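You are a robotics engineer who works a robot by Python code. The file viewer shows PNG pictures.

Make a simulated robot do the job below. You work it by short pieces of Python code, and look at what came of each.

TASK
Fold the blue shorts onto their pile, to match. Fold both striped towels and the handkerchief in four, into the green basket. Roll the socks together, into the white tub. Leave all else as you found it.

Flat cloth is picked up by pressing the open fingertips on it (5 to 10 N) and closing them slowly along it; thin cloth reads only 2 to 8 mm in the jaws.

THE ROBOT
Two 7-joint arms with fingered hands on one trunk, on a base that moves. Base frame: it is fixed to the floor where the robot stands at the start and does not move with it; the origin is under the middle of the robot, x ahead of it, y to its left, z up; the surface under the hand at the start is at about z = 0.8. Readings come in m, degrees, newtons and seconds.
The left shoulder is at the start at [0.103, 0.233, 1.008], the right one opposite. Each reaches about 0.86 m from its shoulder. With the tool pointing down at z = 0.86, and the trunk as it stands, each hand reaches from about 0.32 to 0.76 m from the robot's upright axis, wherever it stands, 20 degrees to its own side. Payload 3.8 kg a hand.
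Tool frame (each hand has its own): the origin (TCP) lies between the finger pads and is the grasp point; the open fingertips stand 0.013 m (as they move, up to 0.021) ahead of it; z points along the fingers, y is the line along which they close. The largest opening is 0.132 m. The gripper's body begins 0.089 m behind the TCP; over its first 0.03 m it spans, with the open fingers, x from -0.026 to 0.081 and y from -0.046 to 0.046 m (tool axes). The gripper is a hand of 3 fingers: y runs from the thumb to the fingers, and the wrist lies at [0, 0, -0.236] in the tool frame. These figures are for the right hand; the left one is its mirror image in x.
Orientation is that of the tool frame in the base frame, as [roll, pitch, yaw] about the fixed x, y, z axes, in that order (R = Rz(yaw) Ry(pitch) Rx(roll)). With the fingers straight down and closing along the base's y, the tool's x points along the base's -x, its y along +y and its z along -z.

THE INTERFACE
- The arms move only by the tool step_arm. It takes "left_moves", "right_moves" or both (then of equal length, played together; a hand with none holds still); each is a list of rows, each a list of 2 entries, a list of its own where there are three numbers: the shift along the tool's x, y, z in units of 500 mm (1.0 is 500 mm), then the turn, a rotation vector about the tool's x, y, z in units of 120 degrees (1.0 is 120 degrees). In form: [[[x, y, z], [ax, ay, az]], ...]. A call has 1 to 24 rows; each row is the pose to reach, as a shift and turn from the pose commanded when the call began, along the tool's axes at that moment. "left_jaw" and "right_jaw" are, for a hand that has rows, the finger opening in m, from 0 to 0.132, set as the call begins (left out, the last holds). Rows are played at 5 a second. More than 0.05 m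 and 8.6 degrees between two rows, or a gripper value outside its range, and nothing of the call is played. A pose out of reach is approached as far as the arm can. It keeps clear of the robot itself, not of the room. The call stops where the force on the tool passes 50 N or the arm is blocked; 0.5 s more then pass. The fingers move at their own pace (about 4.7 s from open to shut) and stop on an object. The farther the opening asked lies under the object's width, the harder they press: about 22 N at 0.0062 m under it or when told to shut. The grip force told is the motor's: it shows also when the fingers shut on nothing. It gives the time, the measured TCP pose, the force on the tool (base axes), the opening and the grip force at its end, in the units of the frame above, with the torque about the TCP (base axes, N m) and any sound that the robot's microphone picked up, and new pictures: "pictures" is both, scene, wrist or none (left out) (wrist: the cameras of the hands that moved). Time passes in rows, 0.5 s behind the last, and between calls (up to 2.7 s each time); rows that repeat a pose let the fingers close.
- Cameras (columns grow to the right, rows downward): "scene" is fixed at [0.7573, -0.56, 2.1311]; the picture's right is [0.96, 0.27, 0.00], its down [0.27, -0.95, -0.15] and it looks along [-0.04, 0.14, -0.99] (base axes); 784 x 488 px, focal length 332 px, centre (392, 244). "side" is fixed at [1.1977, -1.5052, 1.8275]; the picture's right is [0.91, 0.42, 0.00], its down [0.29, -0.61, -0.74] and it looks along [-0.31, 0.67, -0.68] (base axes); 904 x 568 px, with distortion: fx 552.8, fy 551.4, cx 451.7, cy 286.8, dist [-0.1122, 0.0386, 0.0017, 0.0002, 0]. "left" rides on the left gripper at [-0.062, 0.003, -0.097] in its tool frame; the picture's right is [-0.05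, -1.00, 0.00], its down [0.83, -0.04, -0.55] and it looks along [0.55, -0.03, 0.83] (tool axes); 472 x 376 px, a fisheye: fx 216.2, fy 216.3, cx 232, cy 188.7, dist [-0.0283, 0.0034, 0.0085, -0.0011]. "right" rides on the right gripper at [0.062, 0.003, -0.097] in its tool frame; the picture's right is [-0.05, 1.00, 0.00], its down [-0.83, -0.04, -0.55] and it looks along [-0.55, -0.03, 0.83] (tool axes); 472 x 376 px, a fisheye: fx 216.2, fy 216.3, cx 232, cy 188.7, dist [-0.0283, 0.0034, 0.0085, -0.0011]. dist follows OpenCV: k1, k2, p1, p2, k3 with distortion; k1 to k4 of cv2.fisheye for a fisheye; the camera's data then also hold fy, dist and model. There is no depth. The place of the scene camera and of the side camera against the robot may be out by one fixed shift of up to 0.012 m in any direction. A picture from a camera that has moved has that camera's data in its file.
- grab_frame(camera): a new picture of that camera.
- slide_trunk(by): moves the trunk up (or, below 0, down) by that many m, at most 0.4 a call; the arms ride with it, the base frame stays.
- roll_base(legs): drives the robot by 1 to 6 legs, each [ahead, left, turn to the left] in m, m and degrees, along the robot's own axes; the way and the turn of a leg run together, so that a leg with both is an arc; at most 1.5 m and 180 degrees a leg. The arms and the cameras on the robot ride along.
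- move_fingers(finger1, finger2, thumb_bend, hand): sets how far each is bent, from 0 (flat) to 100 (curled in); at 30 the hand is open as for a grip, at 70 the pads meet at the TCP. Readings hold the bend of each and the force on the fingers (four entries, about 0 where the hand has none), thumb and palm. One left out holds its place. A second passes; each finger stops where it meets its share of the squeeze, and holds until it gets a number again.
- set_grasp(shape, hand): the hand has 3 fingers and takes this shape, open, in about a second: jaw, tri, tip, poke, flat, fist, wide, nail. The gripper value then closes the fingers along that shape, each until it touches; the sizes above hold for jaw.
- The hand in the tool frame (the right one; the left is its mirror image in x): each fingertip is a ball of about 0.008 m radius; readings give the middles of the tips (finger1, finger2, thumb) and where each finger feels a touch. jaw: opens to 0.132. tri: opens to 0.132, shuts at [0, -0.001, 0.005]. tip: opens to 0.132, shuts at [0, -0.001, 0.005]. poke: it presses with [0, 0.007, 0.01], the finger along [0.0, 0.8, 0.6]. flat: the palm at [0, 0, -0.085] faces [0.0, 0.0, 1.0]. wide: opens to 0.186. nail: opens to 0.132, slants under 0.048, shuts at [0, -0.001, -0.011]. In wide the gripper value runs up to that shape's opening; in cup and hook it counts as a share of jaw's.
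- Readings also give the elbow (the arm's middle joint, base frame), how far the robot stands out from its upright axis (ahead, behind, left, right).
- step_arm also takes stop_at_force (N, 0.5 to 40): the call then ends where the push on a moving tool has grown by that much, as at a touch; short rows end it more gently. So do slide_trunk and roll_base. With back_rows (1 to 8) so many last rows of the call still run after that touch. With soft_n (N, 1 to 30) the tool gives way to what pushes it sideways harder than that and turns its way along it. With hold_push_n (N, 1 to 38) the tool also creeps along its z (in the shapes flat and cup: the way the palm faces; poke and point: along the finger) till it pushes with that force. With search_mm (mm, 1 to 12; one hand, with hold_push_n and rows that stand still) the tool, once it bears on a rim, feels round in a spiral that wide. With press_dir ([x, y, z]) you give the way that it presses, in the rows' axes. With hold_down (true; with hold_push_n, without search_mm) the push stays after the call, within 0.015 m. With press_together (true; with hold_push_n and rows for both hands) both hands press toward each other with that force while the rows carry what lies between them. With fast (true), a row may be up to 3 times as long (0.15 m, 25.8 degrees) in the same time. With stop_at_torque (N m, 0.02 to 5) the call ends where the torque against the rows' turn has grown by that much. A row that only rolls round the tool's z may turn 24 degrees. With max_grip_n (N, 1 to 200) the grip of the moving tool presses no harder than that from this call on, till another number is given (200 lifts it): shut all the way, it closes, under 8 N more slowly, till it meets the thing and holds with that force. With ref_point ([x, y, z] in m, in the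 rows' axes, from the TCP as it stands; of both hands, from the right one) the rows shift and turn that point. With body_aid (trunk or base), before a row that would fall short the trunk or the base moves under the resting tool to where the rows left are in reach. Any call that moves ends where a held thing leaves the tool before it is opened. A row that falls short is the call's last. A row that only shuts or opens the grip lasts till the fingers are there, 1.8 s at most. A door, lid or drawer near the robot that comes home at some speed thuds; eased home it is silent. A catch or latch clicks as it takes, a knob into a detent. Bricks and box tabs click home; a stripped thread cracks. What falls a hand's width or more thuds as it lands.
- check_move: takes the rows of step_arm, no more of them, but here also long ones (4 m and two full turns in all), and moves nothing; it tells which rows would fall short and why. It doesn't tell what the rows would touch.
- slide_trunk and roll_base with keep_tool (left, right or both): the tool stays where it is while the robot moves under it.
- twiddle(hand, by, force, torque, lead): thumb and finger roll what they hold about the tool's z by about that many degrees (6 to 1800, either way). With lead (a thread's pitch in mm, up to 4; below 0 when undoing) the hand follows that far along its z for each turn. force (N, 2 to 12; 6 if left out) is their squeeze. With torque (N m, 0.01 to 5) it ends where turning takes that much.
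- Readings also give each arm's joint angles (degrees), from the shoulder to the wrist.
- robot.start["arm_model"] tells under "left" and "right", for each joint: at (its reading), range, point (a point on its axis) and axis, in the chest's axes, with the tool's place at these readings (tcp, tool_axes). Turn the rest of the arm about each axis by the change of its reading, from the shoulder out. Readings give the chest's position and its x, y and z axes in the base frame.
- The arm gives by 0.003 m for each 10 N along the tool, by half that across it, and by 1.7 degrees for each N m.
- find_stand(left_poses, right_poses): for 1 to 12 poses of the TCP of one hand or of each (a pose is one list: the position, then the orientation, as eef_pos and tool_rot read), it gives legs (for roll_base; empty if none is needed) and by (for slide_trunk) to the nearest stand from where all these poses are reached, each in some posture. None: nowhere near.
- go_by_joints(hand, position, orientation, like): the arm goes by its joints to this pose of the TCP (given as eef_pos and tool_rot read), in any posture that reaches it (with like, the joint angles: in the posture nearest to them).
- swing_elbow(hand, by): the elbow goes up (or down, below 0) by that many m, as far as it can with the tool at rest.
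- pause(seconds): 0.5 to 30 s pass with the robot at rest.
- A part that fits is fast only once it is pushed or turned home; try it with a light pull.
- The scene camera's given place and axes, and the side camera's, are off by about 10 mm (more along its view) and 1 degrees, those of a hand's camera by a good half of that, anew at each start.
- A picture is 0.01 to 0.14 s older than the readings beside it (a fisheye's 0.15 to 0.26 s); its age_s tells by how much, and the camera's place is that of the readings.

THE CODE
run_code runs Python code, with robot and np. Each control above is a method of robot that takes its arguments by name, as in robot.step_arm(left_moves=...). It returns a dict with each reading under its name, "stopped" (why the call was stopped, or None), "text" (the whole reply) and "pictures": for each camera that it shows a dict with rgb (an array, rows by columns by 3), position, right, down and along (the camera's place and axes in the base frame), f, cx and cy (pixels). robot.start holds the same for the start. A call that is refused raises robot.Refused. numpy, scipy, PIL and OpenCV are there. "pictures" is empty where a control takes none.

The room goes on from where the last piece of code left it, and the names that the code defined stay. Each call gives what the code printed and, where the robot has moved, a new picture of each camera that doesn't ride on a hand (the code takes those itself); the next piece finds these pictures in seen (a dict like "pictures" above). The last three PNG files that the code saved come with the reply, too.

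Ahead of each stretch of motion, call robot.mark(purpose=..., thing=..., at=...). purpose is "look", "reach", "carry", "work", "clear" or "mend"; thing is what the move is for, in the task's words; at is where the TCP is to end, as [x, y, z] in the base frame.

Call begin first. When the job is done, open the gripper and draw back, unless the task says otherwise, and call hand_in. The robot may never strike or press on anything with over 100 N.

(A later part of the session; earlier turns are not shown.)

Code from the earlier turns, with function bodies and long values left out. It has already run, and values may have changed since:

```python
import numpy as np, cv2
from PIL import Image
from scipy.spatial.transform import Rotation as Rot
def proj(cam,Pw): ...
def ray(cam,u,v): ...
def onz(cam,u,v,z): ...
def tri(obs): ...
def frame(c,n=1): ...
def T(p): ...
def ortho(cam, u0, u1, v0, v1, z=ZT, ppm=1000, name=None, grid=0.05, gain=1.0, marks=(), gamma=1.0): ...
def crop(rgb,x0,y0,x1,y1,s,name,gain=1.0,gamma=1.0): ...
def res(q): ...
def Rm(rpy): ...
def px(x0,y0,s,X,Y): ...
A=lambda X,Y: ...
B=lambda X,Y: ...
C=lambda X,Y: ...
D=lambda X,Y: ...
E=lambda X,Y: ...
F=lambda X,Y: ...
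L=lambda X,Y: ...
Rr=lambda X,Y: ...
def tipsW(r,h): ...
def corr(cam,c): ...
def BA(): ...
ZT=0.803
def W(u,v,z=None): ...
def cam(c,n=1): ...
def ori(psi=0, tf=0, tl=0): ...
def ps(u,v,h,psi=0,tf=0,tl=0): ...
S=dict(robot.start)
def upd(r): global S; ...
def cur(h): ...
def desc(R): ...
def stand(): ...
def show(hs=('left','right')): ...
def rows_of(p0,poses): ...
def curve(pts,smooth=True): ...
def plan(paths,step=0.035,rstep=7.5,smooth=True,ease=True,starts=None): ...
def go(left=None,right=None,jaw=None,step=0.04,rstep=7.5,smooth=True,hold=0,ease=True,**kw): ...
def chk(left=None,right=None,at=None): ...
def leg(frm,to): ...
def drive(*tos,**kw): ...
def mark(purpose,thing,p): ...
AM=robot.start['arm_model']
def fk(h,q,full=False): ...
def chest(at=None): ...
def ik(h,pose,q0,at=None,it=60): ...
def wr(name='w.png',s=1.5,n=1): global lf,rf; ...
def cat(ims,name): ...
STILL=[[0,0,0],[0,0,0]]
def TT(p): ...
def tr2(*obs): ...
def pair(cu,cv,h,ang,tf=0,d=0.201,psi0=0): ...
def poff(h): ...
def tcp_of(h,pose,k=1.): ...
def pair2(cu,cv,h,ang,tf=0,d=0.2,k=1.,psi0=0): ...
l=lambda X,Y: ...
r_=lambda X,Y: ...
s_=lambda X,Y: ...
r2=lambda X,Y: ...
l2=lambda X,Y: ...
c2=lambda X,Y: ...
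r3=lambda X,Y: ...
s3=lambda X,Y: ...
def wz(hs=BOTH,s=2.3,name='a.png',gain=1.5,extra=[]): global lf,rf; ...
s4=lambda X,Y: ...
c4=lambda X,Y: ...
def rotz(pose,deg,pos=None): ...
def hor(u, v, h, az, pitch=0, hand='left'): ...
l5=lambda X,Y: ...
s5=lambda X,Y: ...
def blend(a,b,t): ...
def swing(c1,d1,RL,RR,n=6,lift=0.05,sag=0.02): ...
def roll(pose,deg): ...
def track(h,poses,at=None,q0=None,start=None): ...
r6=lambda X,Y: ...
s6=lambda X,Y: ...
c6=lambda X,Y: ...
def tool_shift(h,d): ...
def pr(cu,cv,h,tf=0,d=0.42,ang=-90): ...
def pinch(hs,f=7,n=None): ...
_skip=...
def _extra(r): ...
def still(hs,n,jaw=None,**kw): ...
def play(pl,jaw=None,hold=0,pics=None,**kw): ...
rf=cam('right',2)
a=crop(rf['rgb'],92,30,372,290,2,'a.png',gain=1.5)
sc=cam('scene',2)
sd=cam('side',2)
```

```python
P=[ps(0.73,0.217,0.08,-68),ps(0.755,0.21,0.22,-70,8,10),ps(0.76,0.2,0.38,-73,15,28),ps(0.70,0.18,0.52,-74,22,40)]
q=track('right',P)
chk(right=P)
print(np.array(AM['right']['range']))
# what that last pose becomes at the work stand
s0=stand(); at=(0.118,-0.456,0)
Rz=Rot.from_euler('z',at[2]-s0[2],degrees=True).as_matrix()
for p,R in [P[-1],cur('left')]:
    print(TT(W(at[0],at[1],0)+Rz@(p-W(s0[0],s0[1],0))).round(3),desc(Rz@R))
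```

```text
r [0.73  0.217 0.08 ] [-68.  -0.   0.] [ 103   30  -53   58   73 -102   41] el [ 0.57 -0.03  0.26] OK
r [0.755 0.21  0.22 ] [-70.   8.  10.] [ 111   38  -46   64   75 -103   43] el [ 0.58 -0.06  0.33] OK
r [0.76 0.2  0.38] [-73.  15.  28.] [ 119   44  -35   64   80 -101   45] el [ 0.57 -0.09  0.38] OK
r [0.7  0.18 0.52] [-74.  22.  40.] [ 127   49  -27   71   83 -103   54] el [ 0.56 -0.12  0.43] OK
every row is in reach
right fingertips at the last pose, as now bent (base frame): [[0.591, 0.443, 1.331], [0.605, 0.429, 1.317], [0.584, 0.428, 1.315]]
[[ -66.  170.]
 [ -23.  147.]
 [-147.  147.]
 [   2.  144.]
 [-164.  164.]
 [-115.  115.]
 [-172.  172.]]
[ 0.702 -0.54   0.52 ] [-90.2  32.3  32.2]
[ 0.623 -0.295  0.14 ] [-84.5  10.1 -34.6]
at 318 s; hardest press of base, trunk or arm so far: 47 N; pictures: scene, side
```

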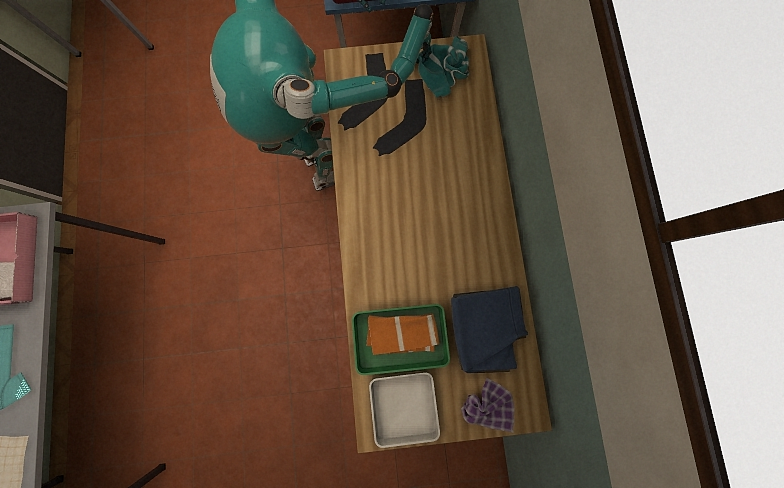

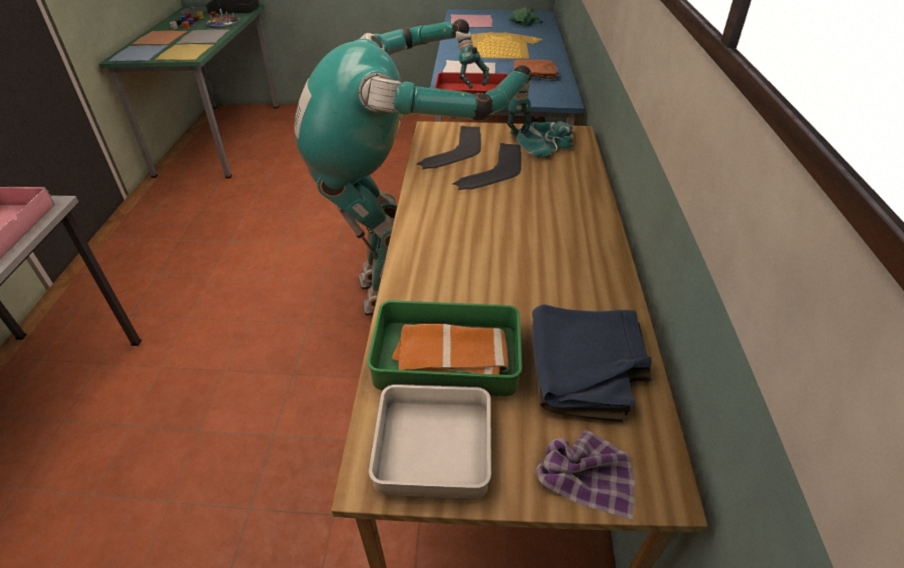

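```python
P=[ps(0.73,0.217,0.08,-68),ps(0.755,0.21,0.22,-70,4,14),ps(0.76,0.2,0.38,-73,5,33),ps(0.72,0.19,0.52,-74,5,47)]
q=track('right',P)
if abs(q[5])<112:
    mark('carry','teal striped towel',P[-1])
    go(right=P,step=0.035)
    show(['right'])
    r=upd(robot.slide_trunk(by=0.07)); print(r['stopped']); show()
    wr()
```

```text
r [0.73  0.217 0.08 ] [-68.  -0.   0.] [ 103   30  -53   58   73 -102   41] el [ 0.57 -0.03  0.26] OK
r [0.755 0.21  0.22 ] [-70.   4.  14.] [ 110   38  -43   61   79 -103   41] el [ 0.58 -0.07  0.32] OK
r [0.76 0.2  0.38] [-73.   5.  33.] [ 120   43  -32   54   86 -102   41] el [ 0.57 -0.08  0.39] OK
r [0.72 0.19 0.52] [-74.   5.  47.] [ 130   45  -25   48   91 -104   45] el [ 0.55 -0.09  0.44] OK
R [0.7215 0.1907 0.5166] [-74.1   4.8  46.8] F [ 0.4 -0.4  0.7] w 0.0024 g 22.3 q [ 130   44  -25   48   91 -104   45]
t 321.6 stand [ 0.116  0.097 16.25 ] stopped None
None
L [0.5573 0.3923 0.2075] [-68.3  19.3 -30.7] F [-0.2 -0.3  1. ] w 0.0442 g 0.0 q [  62   62  -32  102  -83   76 -128]
R [0.7245 0.1926 0.5823] [-73.9   4.2  46.7] F [0.4 0.3 1.2] w 0.0024 g 21.9 q [ 123   32   -7   23   68 -105   28]
t 323.1 stand [ 0.116  0.097 16.25 ] stopped None
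at 323 s; hardest press of base, trunk or arm so far: 47 N; pictures: scene, side, w.png
```

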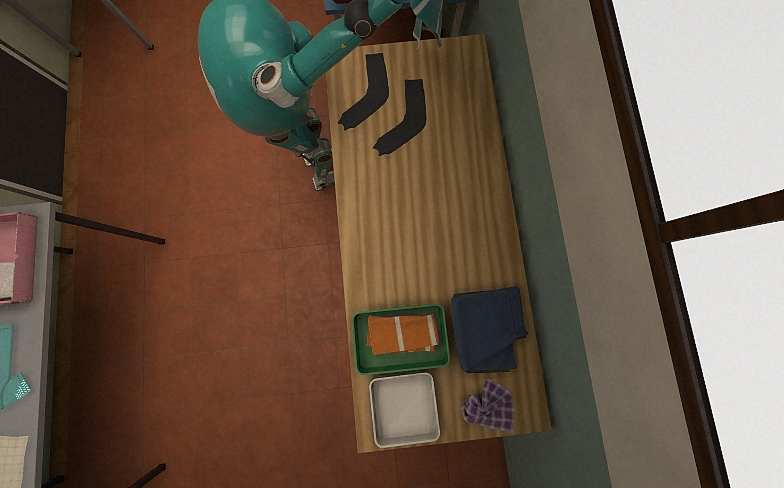

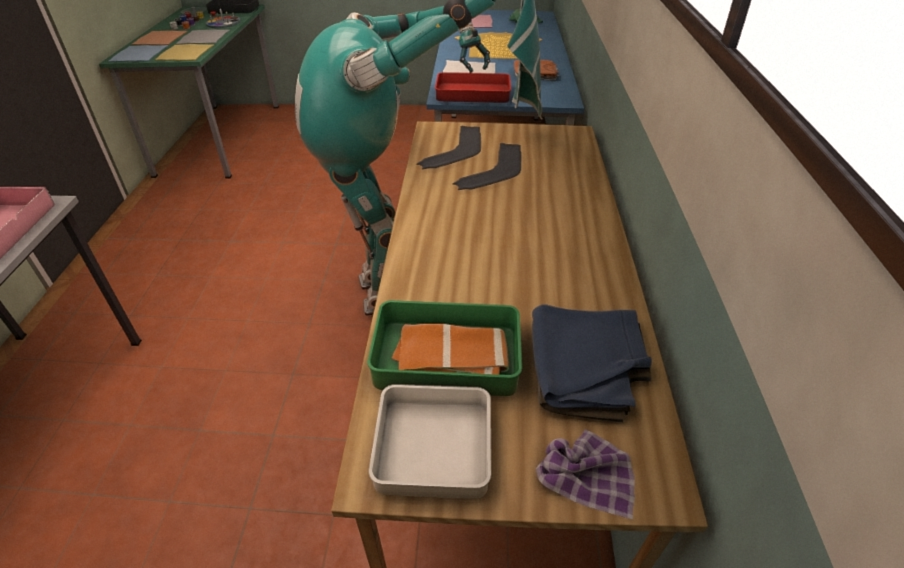

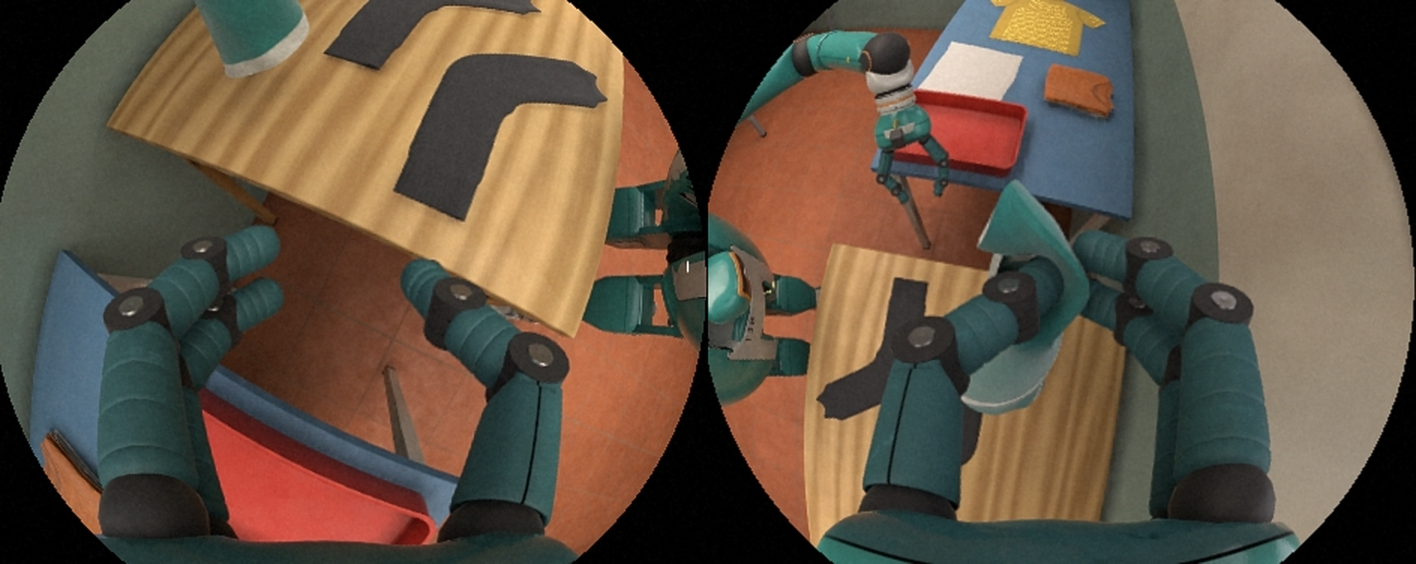

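```python
mark('carry','teal striped towel',W(0.71,-0.53,ZT+0.58))
drive((0.104,-0.08,0),(0.118,-0.456,0))
show()
wr()
sd=cam('side'); sc=cam('scene')
cat([crop(sd['rgb'],380,0,640,330,2.5,'a.png',gain=1.3),crop(sc['rgb'],330,100,530,300,4,'a.png',gain=1.3)],'a.png')
```

```text
L [ 0.6231 -0.3034  0.2103] [-84.5  10.3 -34.8] F [-0.1 -0.2  0.6] w 0.0442 g 0.0 q [  62   63  -32  102  -83   77 -128]
R [ 0.7266 -0.5426  0.5858] [-90.1  17.3  43.7] F [ 0.5 -0.1  0.3] w 0.002 g 21.5 q [ 123   32   -7   23   68 -105   29]
t 329.1 stand [ 0.116 -0.463  0.05 ] stopped None
at 331 s; hardest press of base, trunk or arm so far: 47 N; pictures: scene, side, w.png, a.png
```

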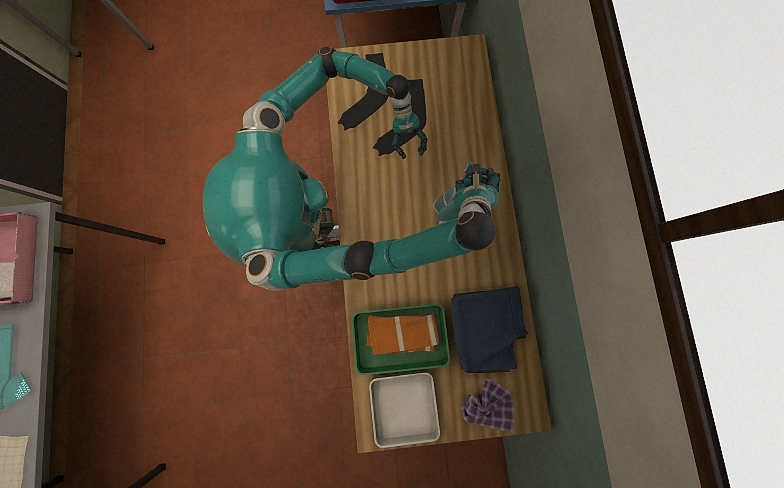

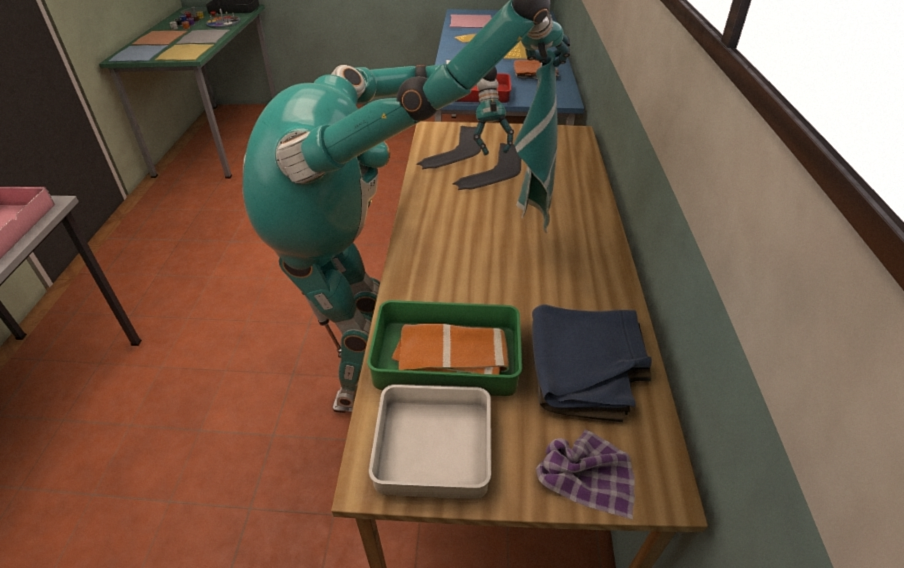

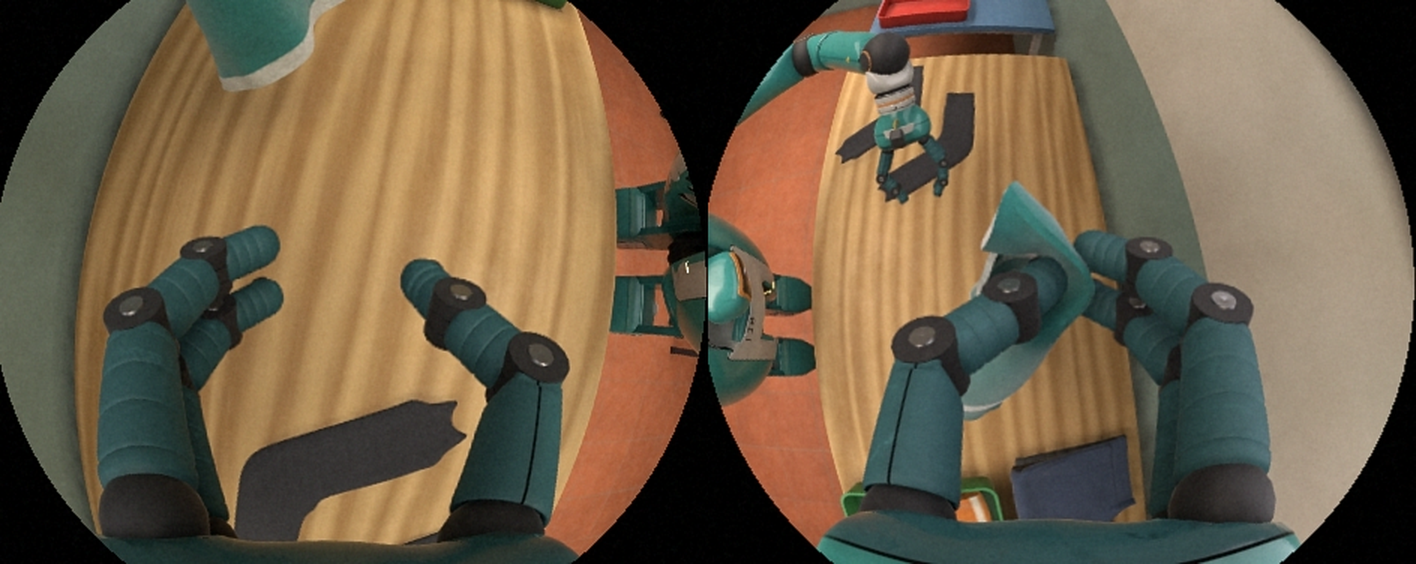

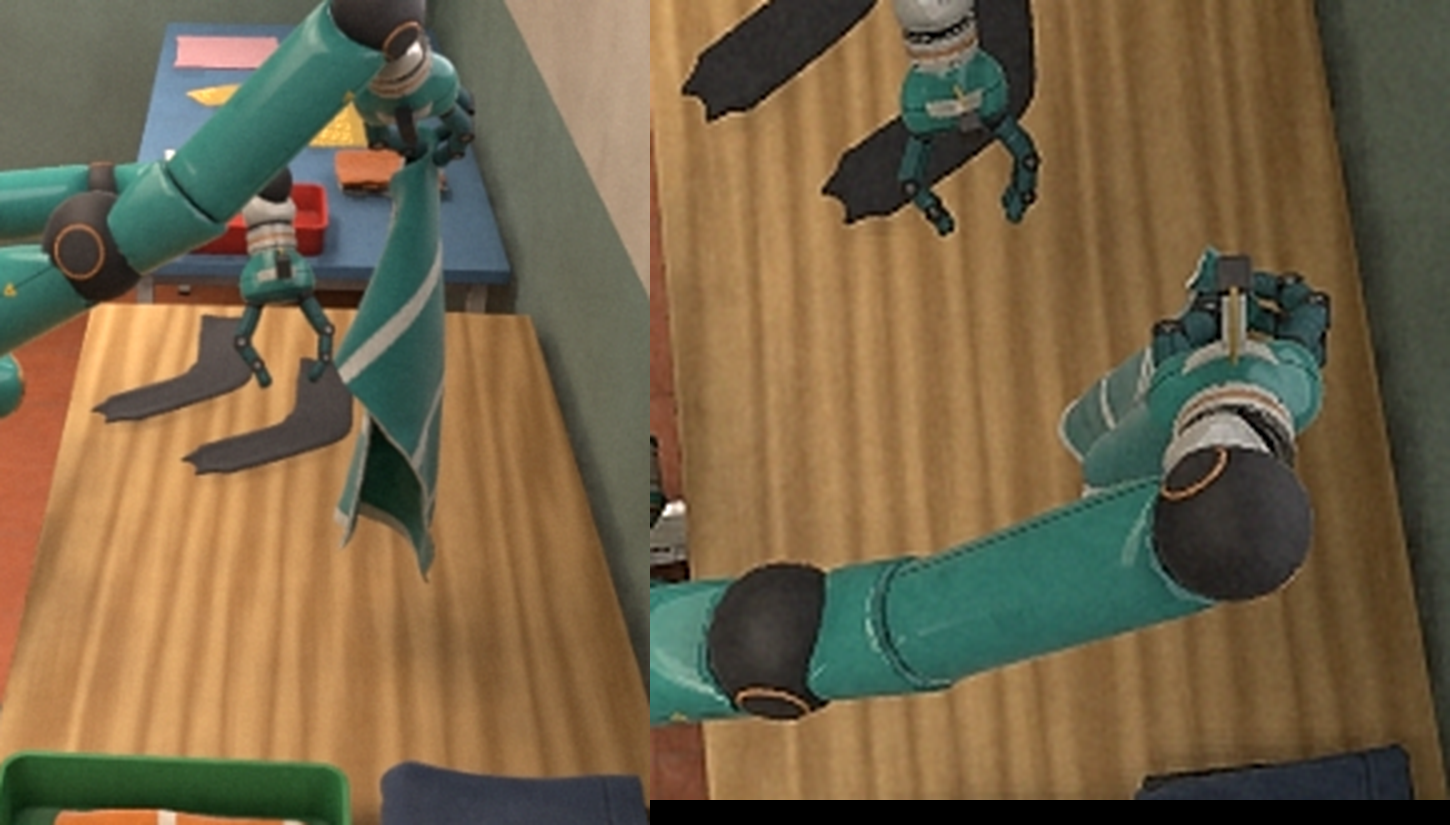

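```python
for az in (-90,-70,-50):
    print(az)
    a=np.radians(az); tgt=np.array([0.67,-0.53]); p=tgt-0.14*np.array([np.cos(a),np.sin(a)])
    Pl=[hor(p[0],p[1],0.18,az,-10),hor(*tgt,0.17,az,-10)]
    track('left',[( (cur('left')[0]+Pl[0][0])/2, blend(cur('left')[1],Pl[0][1],.5))]+Pl)
sd=cam('side'); lf=cam('left'); rf=cam('right'); sc=cam('scene')
cat([crop(sd['rgb'],490,30,590,250,4.5,'a.png',gain=1.4),crop(lf['rgb'],100,0,300,100,4,'a.png',gain=1.4)],'a.png')
```

```text
-90
l [ 0.647 -0.347  0.195] [-86.9   6.1 -57.5] [  54   52  -27   89  -70   70 -146] el [ 0.37 -0.02  0.25] OK
l [ 0.67 -0.39  0.18] [-90.   0. -80.] [  53   37  -22   69  -57   73 -167] el [ 0.38 -0.08  0.19] OK
l [ 0.67 -0.53  0.17] [-90.   0. -80.] [  58   24  -30   68  -65   61 -163] el [ 0.41 -0.16  0.18] OK
-70
l [ 0.623 -0.351  0.195] [-78.   17.2 -55.6] [  47   57  -25  106  -80   57 -131] el [0.33 0.01 0.24] OK
l [ 0.622 -0.398  0.18 ] [-70.   27.4 -75.2] [  34   44  -21  105  -75   42 -142] el [ 0.29 -0.02  0.16] OK
l [ 0.67 -0.53  0.17] [-70.   27.4 -75.2] [  49   30  -35   91  -88   34 -135] el [ 0.37 -0.12  0.16] OK
-50
l [ 0.602 -0.363  0.195] [-69.1  27.9 -51.6] [  43   61  -27  120  -98   48 -108] el [0.31 0.03 0.25] OK
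l [ 0.58  -0.423  0.18 ] [-50.   51.4 -61.3] [  24   40  -26  128 -139   34  -85] el [ 0.24 -0.03  0.12] OK
l [ 0.67 -0.53  0.17] [-50.   51.4 -61.3] [  41   22  -33  105 -146   33  -87] el [ 0.33 -0.14  0.11] OK
at 334 s; hardest press of base, trunk or arm so far: 47 N; pictures: a.png
```

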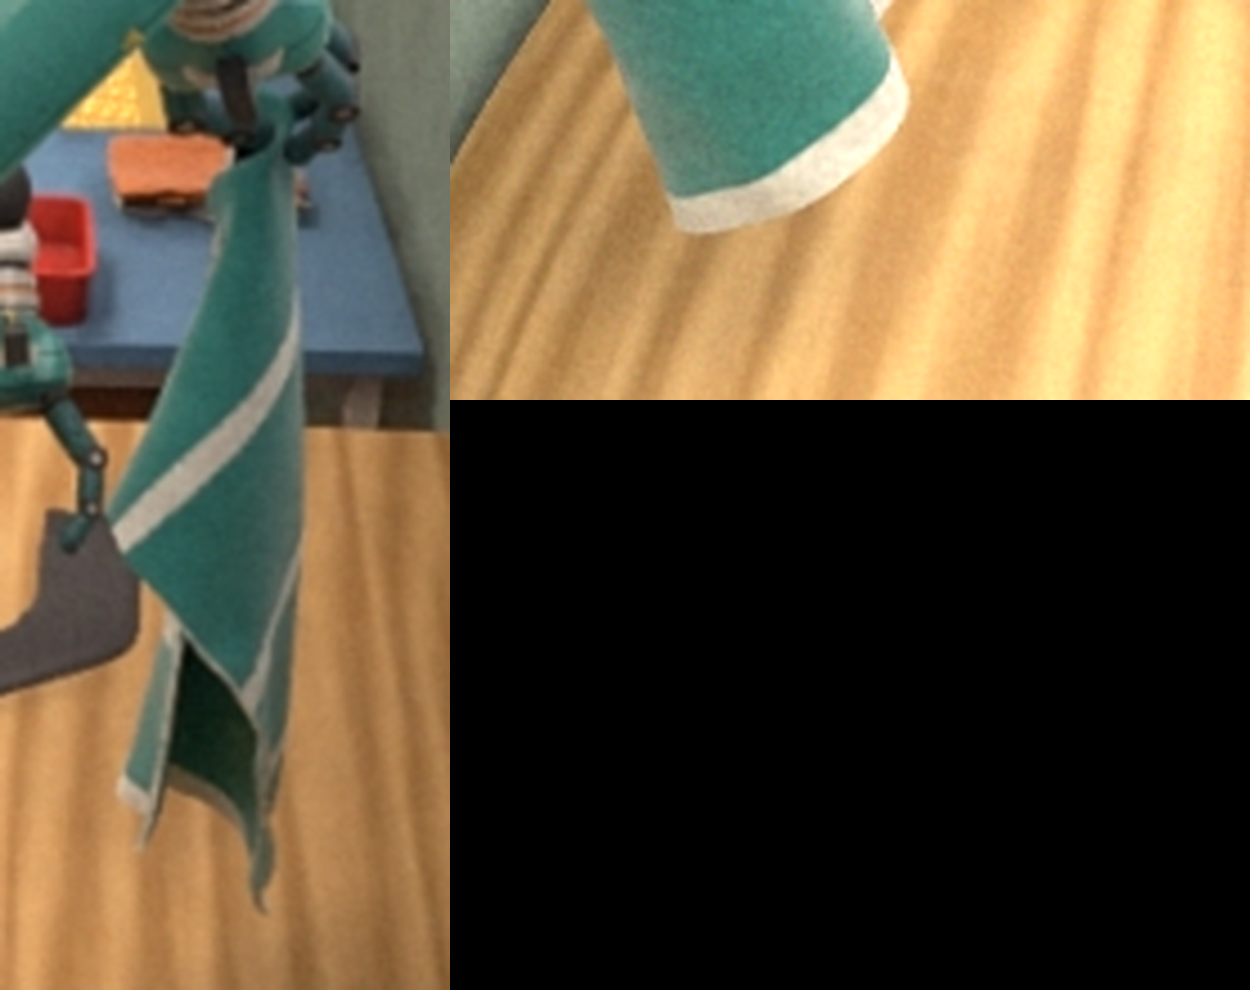

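```python
R_now=cur('right')
for th,pos in ((90,(0.75,-0.5,0.595)),(110,(0.74,-0.56,0.595)),(125,(0.70,-0.6,0.595))):
    print('theta',th)
    p0=TT(R_now[0]); Pr=[rotz(R_now,-th*t,p0+(np.array(pos)-p0)*t) for t in (0.33,0.66,1)]
    track('right',Pr)
    az=90-th; a=np.radians(az); tgt=np.array(pos[:2])+Rot.from_euler('z',-th,degrees=True).apply([-0.07,0,0])[:2]; p=tgt-0.10*np.array([np.cos(a),np.sin(a)])
    Pl=[hor(p[0],p[1],0.19,az,-15),hor(*tgt,0.17,az,-15)]
    track('left',[( (cur('left')[0]+Pl[0][0])/2, blend(cur('left')[1],Pl[0][1],.5))]+Pl)
sc=cam('scene'); rf=cam('right')
cat([crop(sc['rgb'],415,150,515,250,7,'a.png',gain=1.4),crop(rf['rgb'],150,100,290,300,3.5,'a.png',gain=1.4)],'a.png')
```

```text
theta 90
r [ 0.734 -0.529  0.589] [-119.8   36.7   29.4] [ 114   31  -12   56   57 -103   69] el [ 0.46 -0.72  0.5 ] OK
r [ 0.742 -0.514  0.592] [-149.5   46.5    7.4] [ 119   26  -22   57   41 -106   97] el [ 0.45 -0.68  0.52] OK
r [ 0.75  -0.5    0.595] [179.9  43.7 -17.3] [ 137   11  -33   17   27 -100  113] el [ 0.39 -0.57  0.58] OK
l [ 0.637 -0.367  0.2  ] [-46.2  47.8 -31.7] [  49   54  -34  128 -141   63  -65] el [ 0.34 -0.    0.23] OK
l [ 0.65 -0.43  0.19] [-0. 75. -0.] [ 116   29 -118  120 -160   94   48] el [ 0.47 -0.22  0.46] OK
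l [ 0.75 -0.43  0.17] [-0. 75. -0.] [ 114   27 -123  100 -162   75   47] el [ 0.47 -0.23  0.45] OK
theta 110
r [ 0.731 -0.548  0.589] [-126.4   39.8   25. ] [ 112   33  -13   61   55 -105   76] el [ 0.46 -0.73  0.49] OK
r [ 0.735 -0.554  0.592] [-162.7   46.9   -3.4] [ 119   28  -25   60   36 -112  105] el [ 0.45 -0.69  0.52] OK
r [ 0.74  -0.56   0.595] [159.9  35.2 -31.2] [ 137   13  -44   16   28 -107  124] el [ 0.4  -0.58  0.58] ERR 0.010
l [ 0.647 -0.382  0.2  ] [-55.2  40.3 -40. ] [  51   55  -34  121 -126   54  -79] el [ 0.35 -0.    0.24] OK
l [ 0.67 -0.46  0.19] [-20.   70.5 -25.7] [  23  -12   -4  117 -162   57 -112] el [ 0.22 -0.3   0.06] ERR 0.056
l [ 0.764 -0.494  0.17 ] [-20.   70.5 -25.7] [  38  -21    9   91 -162   42 -126] el [ 0.28 -0.35  0.1 ] ERR 0.046
theta 125
r [ 0.718 -0.562  0.589] [-131.3   41.9   21.5] [ 111   34  -13   68   53 -109   82] el [ 0.46 -0.74  0.49] OK
r [ 0.709 -0.58   0.592] [-172.6   45.6  -11.5] [ 124   38  -44   66   52 -113  122] el [ 0.44 -0.73  0.55] OK
r [ 0.7   -0.6    0.595] [144.9  25.9 -39.3] [ 142   13  -89   11   69 -111  134] el [ 0.39 -0.57  0.58] ERR 0.002
l [ 0.641 -0.394  0.2  ] [-62.   33.9 -45.2] [  52   55  -34  117 -115   52  -91] el [ 0.36 -0.    0.25] OK
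l [ 0.658 -0.485  0.19 ] [-35.   61.4 -43. ] [  28   -6  -11  117 -162   61 -105] el [ 0.25 -0.27  0.07] ERR 0.008
l [ 0.74  -0.543  0.17 ] [-35.   61.4 -43. ] [  42   -2  -15   93 -162   45  -97] el [ 0.32 -0.27  0.1 ] ERR 0.013
at 334 s; hardest press of base, trunk or arm so far: 47 N; pictures: a.png
```

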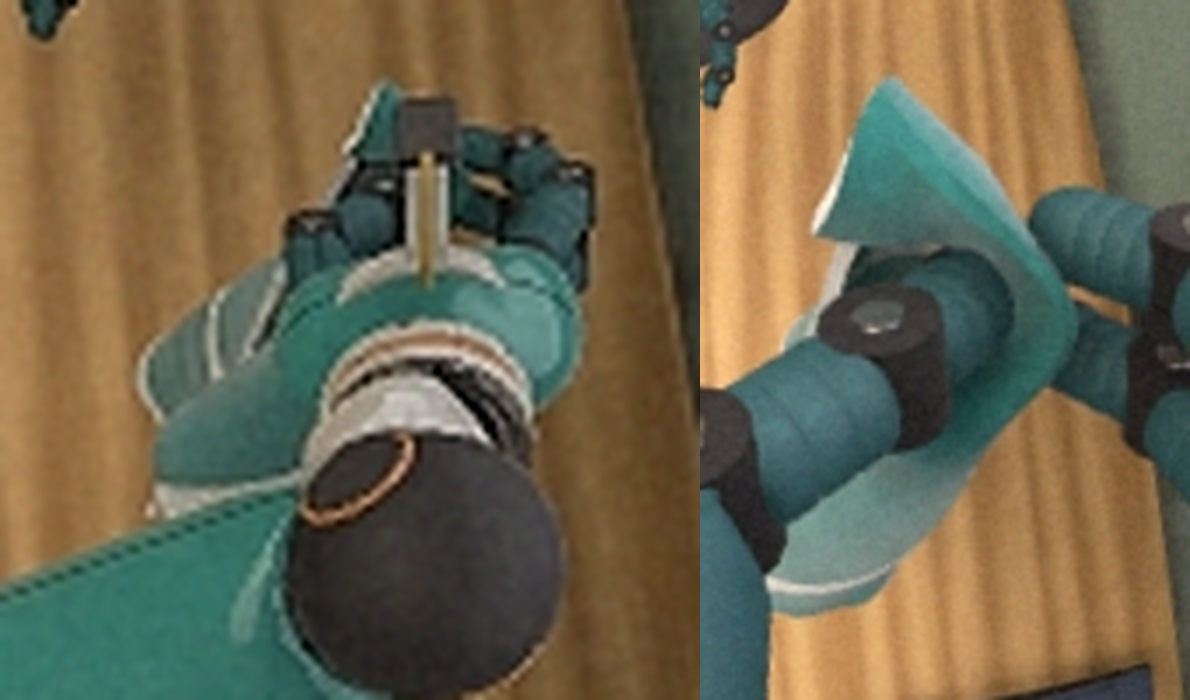

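```python
def pol(psi,tilt,az): return (psi,tilt*np.cos(np.radians(az)),tilt*np.sin(np.radians(az)))
def tq(h,poses,q0=None,at=None):
    q=S[h+'_joint angles'] if q0 is None else q0; c,Rc=chest(at); em=0
    for P_ in poses:
        q,e=ik(h,P_,q,at); em=max(em,e)
    return q,em,TT(c+Rc@fk(h,q,True)[3][3])
p0=TT(cur('right')[0])
print('shoulder?',TT(chest()[0]))
for th in (130,145,160):
  for tilt,az in ((47,68-th),(47,68-th+30),(55,68-th+20),(60,68-th),(60,68-th+30)):
    for pos in ((0.68,-0.62,0.585),(0.64,-0.70,0.585)):
        Pr=[ps(*(p0+(np.array(pos)-p0)*t),*pol(-90-th*t,47+(tilt-47)*t,68+(az-68)*t)) for t in np.linspace(0,1,7)[1:]]
        q,e,el=tq('right',Pr); print(th,tilt,az,pos,q.round().astype(int),'%.3f'%e,el.round(2))
for tg in ((0.70,-0.56),(0.66,-0.64)):
  for az in (-75,-60,-45):
    for pit in (-25,-10):
        Pl=[hor(tg[0]-0.1*np.cos(np.radians(az)),tg[1]-0.1*np.sin(np.radians(az)),0.19,az,pit),hor(*tg,0.165,az,pit)]
        q,e,el=tq('left',[((cur('left')[0]+Pl[0][0])/2, blend(cur('left')[1],Pl[0][1],.5))]+Pl); print(tg,az,pit,q.round().astype(int),'%.3f'%e,el.round(2))
```

```text
shoulder? [ 0.11356026 -0.46276032  0.3687    ]
130 47 -62 (0.68, -0.62, 0.585) [ 147   24 -108   33   91 -113  149] 0.000 [ 0.38 -0.63  0.61]
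130 47 -62 (0.64, -0.7, 0.585) [ 152   45 -108   64   92 -113  159] 0.000 [ 0.35 -0.74  0.65]
130 47 -32 (0.68, -0.62, 0.585) [ 135   44  -70   68   69 -113  170] 0.004 [ 0.4  -0.75  0.6 ]
130 47 -32 (0.64, -0.7, 0.585) [ 136   61  -72   84   76 -113  170] 0.007 [ 0.37 -0.83  0.6 ]
130 55 -42 (0.68, -0.62, 0.585) [ 139   42  -82   69   69 -113  170] 0.004 [ 0.39 -0.73  0.61]
130 55 -42 (0.64, -0.7, 0.585) [ 142   58  -84   86   74 -113  170] 0.010 [ 0.36 -0.81  0.62]
130 60 -62 (0.68, -0.62, 0.585) [ 147   27 -108   50   81 -113  158] 0.000 [ 0.38 -0.64  0.62]
130 60 -62 (0.64, -0.7, 0.585) [ 153   45 -110   75   84 -113  165] 0.000 [ 0.35 -0.74  0.65]
130 60 -32 (0.68, -0.62, 0.585) [ 130   46  -66   79   56 -113  170] 0.020 [ 0.41 -0.76  0.58]
130 60 -32 (0.64, -0.7, 0.585) [ 129   63  -65   95   63 -113  170] 0.021 [ 0.37 -0.85  0.57]
145 47 -77 (0.68, -0.62, 0.585) [ 147   13 -145   18  121 -113  150] 0.021 [ 0.39 -0.58  0.59]
145 47 -77 (0.64, -0.7, 0.585) [ 154   32 -129   47  107 -113  160] 0.000 [ 0.35 -0.67  0.65]
145 47 -47 (0.68, -0.62, 0.585) [ 143   32  -87   43   76 -113  170] 0.020 [ 0.39 -0.67  0.61]
145 47 -47 (0.64, -0.7, 0.585) [ 146   50  -92   64   83 -113  170] 0.036 [ 0.36 -0.77  0.63]
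145 55 -57 (0.68, -0.62, 0.585) [ 146   28 -101   44   79 -113  170] 0.012 [ 0.38 -0.65  0.62]
145 55 -57 (0.64, -0.7, 0.585) [ 150   45 -104   65   83 -113  170] 0.032 [ 0.36 -0.74  0.64]
145 60 -77 (0.68, -0.62, 0.585) [ 145    9 -145   18  110 -113  149] 0.009 [ 0.39 -0.56  0.57]
145 60 -77 (0.64, -0.7, 0.585) [ 155   32 -129   57   98 -113  166] 0.000 [ 0.35 -0.67  0.65]
145 60 -47 (0.68, -0.62, 0.585) [ 140   32  -84   50   63 -113  170] 0.040 [ 0.4  -0.67  0.61]
145 60 -47 (0.64, -0.7, 0.585) [ 142   53  -86   75   69 -113  170] 0.055 [ 0.37 -0.79  0.62]
160 47 -92 (0.68, -0.62, 0.585) [ 150   16 -145   28  122 -113  165] 0.057 [ 0.38 -0.59  0.6 ]
160 47 -92 (0.64, -0.7, 0.585) [ 154   26 -145   41  120 -113  166] 0.024 [ 0.36 -0.64  0.64]
160 47 -62 (0.68, -0.62, 0.585) [ 150   15 -145   21  124 -107  170] 0.007 [ 0.38 -0.59  0.6 ]
160 47 -62 (0.64, -0.7, 0.585) [ 160   30 -145   45  123 -102  170] 0.035 [ 0.33 -0.66  0.66]
160 55 -72 (0.68, -0.62, 0.585) [ 144    9 -145   11  113 -113  163] 0.002 [ 0.39 -0.56  0.57]
160 55 -72 (0.64, -0.7, 0.585) [ 157   25 -145   45  116 -106  170] 0.027 [ 0.35 -0.64  0.65]
160 60 -92 (0.68, -0.62, 0.585) [ 148   12 -145   31  111 -113  163] 0.055 [ 0.38 -0.58  0.59]
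160 60 -92 (0.64, -0.7, 0.585) [ 154   23 -145   47  110 -113  167] 0.023 [ 0.36 -0.63  0.64]
160 60 -62 (0.68, -0.62, 0.585) [ 143   13 -107   18   75 -113  170] 0.025 [ 0.39 -0.57  0.58]
160 60 -62 (0.64, -0.7, 0.585) [ 150   30 -117   39   88 -113  170] 0.063 [ 0.37 -0.66  0.63]
(0.7, -0.56) -75 -25 [  64   26  -39   78  -92   47 -129] 0.000 [ 0.43 -0.16  0.21]
(0.7, -0.56) -75 -10 [  55   21  -31   75  -79   42 -150] 0.000 [ 0.4  -0.17  0.17]
(0.7, -0.56) -60 -25 [  61   28  -43   91 -121   41  -94] 0.000 [ 0.42 -0.14  0.2 ]
(0.7, -0.56) -60 -10 [  52   25  -38   89 -113   25 -112] 0.000 [ 0.38 -0.14  0.16]
(0.7, -0.56) -45 -25 [  58   24  -43   98 -152   49  -65] 0.000 [ 0.41 -0.16  0.18]
(0.7, -0.56) -45 -10 [  45   17  -35   97 -159   33  -76] 0.000 [ 0.35 -0.18  0.12]
(0.66, -0.64) -75 -25 [  66   20  -45   81 -105   43 -114] 0.000 [ 0.43 -0.2   0.21]
(0.66, -0.64) -75 -10 [  56   16  -38   79  -92   34 -137] 0.000 [ 0.4  -0.2   0.16]
(0.66, -0.64) -60 -25 [  63   19  -47   92 -137   43  -80] 0.000 [ 0.42 -0.2   0.19]
(0.66, -0.64) -60 -10 [  52   15  -42   91 -138   27  -92] 0.000 [ 0.38 -0.2   0.14]
(0.66, -0.64) -45 -25 [  70   20  -59   97 -162   51  -42] 0.001 [ 0.44 -0.2   0.22]
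(0.66, -0.64) -45 -10 [  31  -21  -15   95 -162   43 -120] 0.003 [ 0.25 -0.36  0.09]
at 334 s; hardest press of base, trunk or arm so far: 47 N; pictures: none, as the robot has not moved
```

```python
th=105;tilt=55;az=68-th+3;pos=(0.745,-0.56,0.587)
ts=np.linspace(0,1,5)[1:]
Pr=[ps(*(p0+(np.array(pos)-p0)*t),*pol(-90-th*t,47+(tilt-47)*t,68+(az-68)*t)) for t in ts]
track('right',Pr)
Lr=hor(0.635,-0.455,0.18,-15,-15,'right'); print(desc(Lr[1]))
l0=cur('left')
Pl=[(l0[0]+(Lr[0]-l0[0])*t,blend(l0[1],Lr[1],t)) for t in ts]
q=track('left',Pl+[hor(0.75,-0.485,0.165,-15,-15,'right')])
chk(left=Pl,right=Pr)
# D's height
sd=cam('side'); r=ray(sd,*px(490,30,4.5,143,850)); c=np.array(sd['position'])
for s in np.arange(1.45,1.75,0.03):
    p=c+r/np.linalg.norm(r)*s; print(TT(p).round(3),np.linalg.norm(p-cur('right')[0]).round(3))
```

```text
r [ 0.731 -0.547  0.586] [-116.2   36.1   33.1] [ 110   34   -9   60   60 -103   66] el [ 0.46 -0.74  0.49] OK
r [ 0.736 -0.551  0.586] [-142.5   48.8   14.9] [ 110   32  -17   71   45 -106   92] el [ 0.47 -0.73  0.48] OK
r [ 0.74  -0.556  0.587] [-168.8   52.4   -7.8] [ 115   28  -26   67   30 -112  112] el [ 0.46 -0.7   0.5 ] OK
r [ 0.745 -0.56   0.587] [165.   45.6 -30.8] [ 127   22  -46   46   29 -112  131] el [ 0.44 -0.64  0.54] OK
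[165.   72.4 -19.4]
l [ 0.626 -0.341  0.203] [-109.3   22.1  -19.8] [  71   59  -43  114 -106   79 -134] el [ 0.4  -0.01  0.33] OK
l [ 0.629 -0.379  0.195] [-134.3   38.5  -10.5] [  77   53  -57  123 -131   84 -141] el [ 0.42 -0.05  0.33] OK
l [ 0.632 -0.417  0.188] [-162.    56.8   -9.4] [  82   47  -74  128 -159   87 -152] el [ 0.44 -0.09  0.33] OK
l [ 0.635 -0.455  0.18 ] [165.   72.4 -19.4] [ 138    8 -145  123 -162   79  -97] el [ 0.41 -0.36  0.54] ERR 0.006
l [ 0.75  -0.485  0.165] [165.   72.4 -19.4] [ 130   10 -145   96 -162   60 -108] el [ 0.44 -0.34  0.5 ] ERR 0.013
every row is in reach
left fingertips at the last pose, as now bent (base frame): [[0.762, -0.22, 0.97], [0.768, -0.218, 0.993], [0.757, -0.158, 0.982]]
right fingertips at the last pose, as now bent (base frame): [[0.908, -0.259, 1.402], [0.895, -0.263, 1.382], [0.901, -0.244, 1.388]]
[ 0.686 -0.648  0.202] 0.4
[ 0.689 -0.624  0.185] 0.411
[ 0.691 -0.599  0.168] 0.423
[ 0.694 -0.575  0.15 ] 0.438
[ 0.696 -0.55   0.133] 0.454
[ 0.699 -0.526  0.116] 0.471
[ 0.701 -0.502  0.099] 0.49
[ 0.704 -0.477  0.081] 0.509
[ 0.706 -0.453  0.064] 0.53
[ 0.709 -0.428  0.047] 0.551
[ 0.711 -0.404  0.03 ] 0.574
at 334 s; hardest press of base, trunk or arm so far: 47 N; pictures: scene, side
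```

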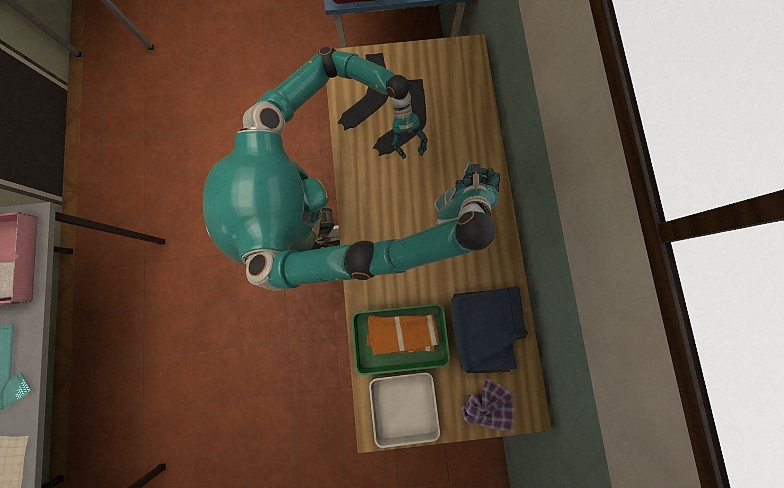

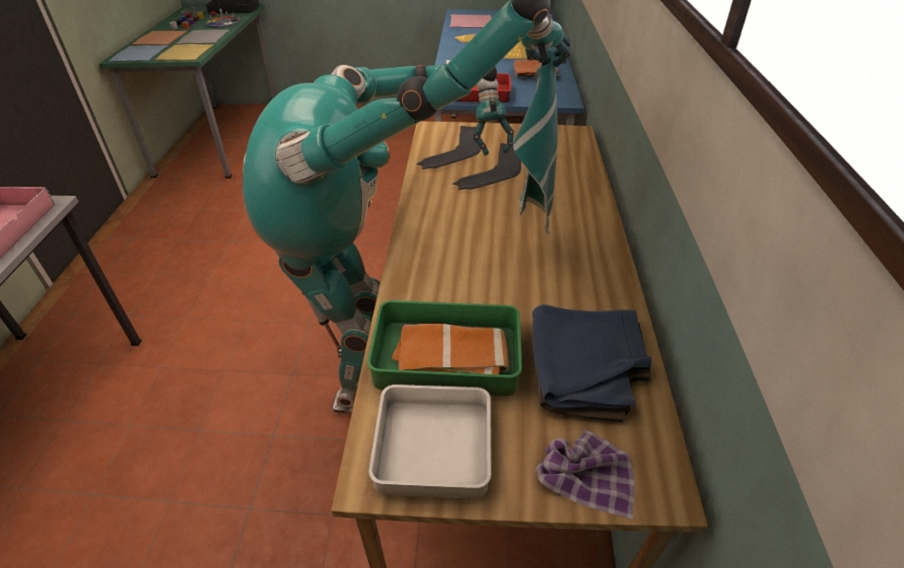

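```python
for tg in ((0.74,-0.49),(0.72,-0.44),(0.76,-0.46)):
  for az in (-40,-30,-20):
    for pit in (-25,-35):
        Pl=[hor(tg[0]-0.08*np.cos(np.radians(az)),tg[1]-0.08*np.sin(np.radians(az)),0.19,az,pit),hor(*tg,0.15,az,pit)]
        q0,e0,el0=tq('left',[((cur('left')[0]+Pl[0][0])/2, blend(cur('left')[1],Pl[0][1],.5))]+Pl[:1])
        q,e,el=tq('left',Pl[1:],q0); print(tg,az,pit,q0.round().astype(int),q.round().astype(int),'%.3f %.3f'%(e0,e),el.round(2))
for th,pos in ((105,(0.73,-0.51,0.585)),(115,(0.72,-0.54,0.585)),(115,(0.70,-0.51,0.585)),(120,(0.72,-0.55,0.585))):
    tilt=55;az=68-th+10
    Pr=[ps(*(p0+(np.array(pos)-p0)*t),*pol(-90-th*t,47+(tilt-47)*t,68+(az-68)*t)) for t in np.linspace(0,1,7)[1:]]
    q,e,el=tq('right',Pr); print(th,tilt,az,pos,q.round().astype(int),'%.3f'%e,el.round(2))
```

```text
(0.74, -0.49) -40 -25 [  49   40  -35  115 -146   53  -64] [  55   30  -40   96 -148   45  -68] 0.000 0.000 [ 0.39 -0.13  0.18]
(0.74, -0.49) -40 -35 [  59   43  -40  113 -137   62  -61] [  64   32  -45   93 -140   54  -66] 0.000 0.000 [ 0.42 -0.13  0.22]
(0.74, -0.49) -30 -25 [  53   38  -43  119 -162   63  -44] [  60   31  -48   98 -162   51  -46] 0.001 0.005 [ 0.41 -0.13  0.2 ]
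(0.74, -0.49) -30 -35 [  60   38  -43  116 -150   72  -47] [  64   29  -46   96 -152   61  -51] 0.000 0.000 [ 0.42 -0.14  0.22]
(0.74, -0.49) -20 -25 [ 113   43 -110  120 -162   65   27] [ 118   30 -123   98 -162   49   38] 0.011 0.020 [ 0.47 -0.22  0.48]
(0.74, -0.49) -20 -35 [  63   32  -46  117 -160   83  -35] [  66   26  -49   96 -161   69  -39] 0.000 0.000 [ 0.43 -0.16  0.22]
(0.72, -0.44) -40 -25 [  43   48  -30  121 -141   51  -66] [  50   37  -37  103 -144   45  -70] 0.000 0.000 [ 0.37 -0.08  0.18]
(0.72, -0.44) -40 -35 [  53   51  -36  119 -132   59  -63] [  59   40  -42  101 -137   54  -67] 0.000 0.000 [ 0.4  -0.08  0.22]
(0.72, -0.44) -30 -25 [  44   41  -33  126 -158   63  -52] [  49   33  -38  107 -161   53  -55] 0.000 0.000 [ 0.37 -0.1   0.17]
(0.72, -0.44) -30 -35 [  54   46  -38  124 -146   71  -48] [  59   37  -43  104 -150   61  -53] 0.000 0.000 [ 0.4  -0.1   0.21]
(0.72, -0.44) -20 -25 [  77   57  -71  128 -162   69   -7] [  82   49  -78  108 -162   57   -7] 0.021 0.025 [ 0.44 -0.08  0.33]
(0.72, -0.44) -20 -35 [  57   40  -43  125 -157   83  -36] [  60   33  -46  105 -160   70  -40] 0.000 0.000 [ 0.41 -0.11  0.21]
(0.76, -0.46) -40 -25 [  49   43  -33  112 -140   49  -69] [  56   33  -38   93 -142   42  -74] 0.000 0.000 [ 0.39 -0.11  0.19]
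(0.76, -0.46) -40 -35 [  58   46  -38  110 -132   58  -66] [  64   35  -43   90 -134   51  -72] 0.000 0.000 [ 0.42 -0.11  0.23]
(0.76, -0.46) -30 -25 [  49   38  -35  117 -158   60  -54] [  55   29  -39   96 -160   49  -57] 0.000 0.000 [ 0.39 -0.13  0.18]
(0.76, -0.46) -30 -35 [  59   42  -40  114 -146   68  -51] [  64   32  -44   93 -148   58  -56] 0.000 0.000 [ 0.42 -0.13  0.22]
(0.76, -0.46) -20 -25 [  89   53  -84  119 -162   63    1] [  92   43  -91   97 -162   50    3] 0.017 0.019 [ 0.46 -0.12  0.37]
(0.76, -0.46) -20 -35 [  61   36  -44  115 -157   79  -39] [  65   29  -47   94 -158   66  -43] 0.000 0.000 [ 0.43 -0.14  0.22]
105 55 -27 (0.73, -0.51, 0.585) [ 126   19  -43   50   29 -113  137] 0.000 [ 0.44 -0.63  0.54]
115 55 -37 (0.72, -0.54, 0.585) [ 133   24  -62   48   46 -113  148] 0.000 [ 0.42 -0.64  0.57]
115 55 -37 (0.7, -0.51, 0.585) [ 137   21  -69   47   55 -113  152] 0.000 [ 0.41 -0.62  0.58]
120 55 -42 (0.72, -0.55, 0.585) [ 135   22  -67   42   49 -113  149] 0.000 [ 0.41 -0.62  0.57]
at 334 s; hardest press of base, trunk or arm so far: 47 N; pictures: none, as the robot has not moved
```

```python
th=115;tilt=54;az=68-th+8;pos=(0.72,-0.54,0.587)
ts=np.linspace(0,1,5)[1:]
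Pr=[ps(*(p0+(np.array(pos)-p0)*t),*pol(-90-th*t,47+(tilt-47)*t,68+(az-68)*t)) for t in ts]
Lr=hor(0.632,-0.44,0.185,-38,-30)
l0=cur('left')
Pl=[(l0[0]+(Lr[0]-l0[0])*t**1.5,blend(l0[1],Lr[1],t)) for t in ts]
track('left',Pl)
mark('reach','teal striped towel',Lr)
go(left=Pl,right=Pr,jaw={'left':0.06},rstep=6)
show()
wr()
sd=cam('side'); sc=cam('scene')
cat([crop(sd['rgb'],450,30,610,260,4,'a.png',gain=1.3),crop(lf['rgb'],112,0,352,240,3.5,'a.png',gain=1.3)],'a.png')
```

```text
l [ 0.624 -0.32   0.207] [-73.6  18.9 -38.2] [  56   64  -31  110  -90   66 -114] el [0.35 0.02 0.3 ] OK
l [ 0.626 -0.352  0.201] [-62.3  28.1 -39.9] [  54   62  -32  117 -104   58  -95] el [0.34 0.02 0.28] OK
l [ 0.629 -0.392  0.194] [-50.5  37.7 -39.5] [  52   54  -35  123 -126   57  -72] el [ 0.35 -0.    0.24] OK
l [ 0.632 -0.44   0.185] [-38.   47.3 -36.9] [  50   42  -38  125 -149   64  -54] el [ 0.36 -0.06  0.19] OK
L [ 0.6319 -0.4381  0.1852] [-37.9  47.1 -37.1] F [-0.8 -0.1  1. ] w 0.0598 g 0.1 q [  49   40  -36  125 -149   65  -56]
R [ 0.7199 -0.5384  0.5869] [155.1  42.1 -34.2] F [ 1.4  0.2 -1.3] w 0.002 g 22.3 q [ 131   20  -53   43   35 -116  142]
t 338.9 stand [ 0.116 -0.462  0.05 ] stopped None
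at 340 s; hardest press of base, trunk or arm so far: 47 N; pictures: scene, side, w.png, a.png
```

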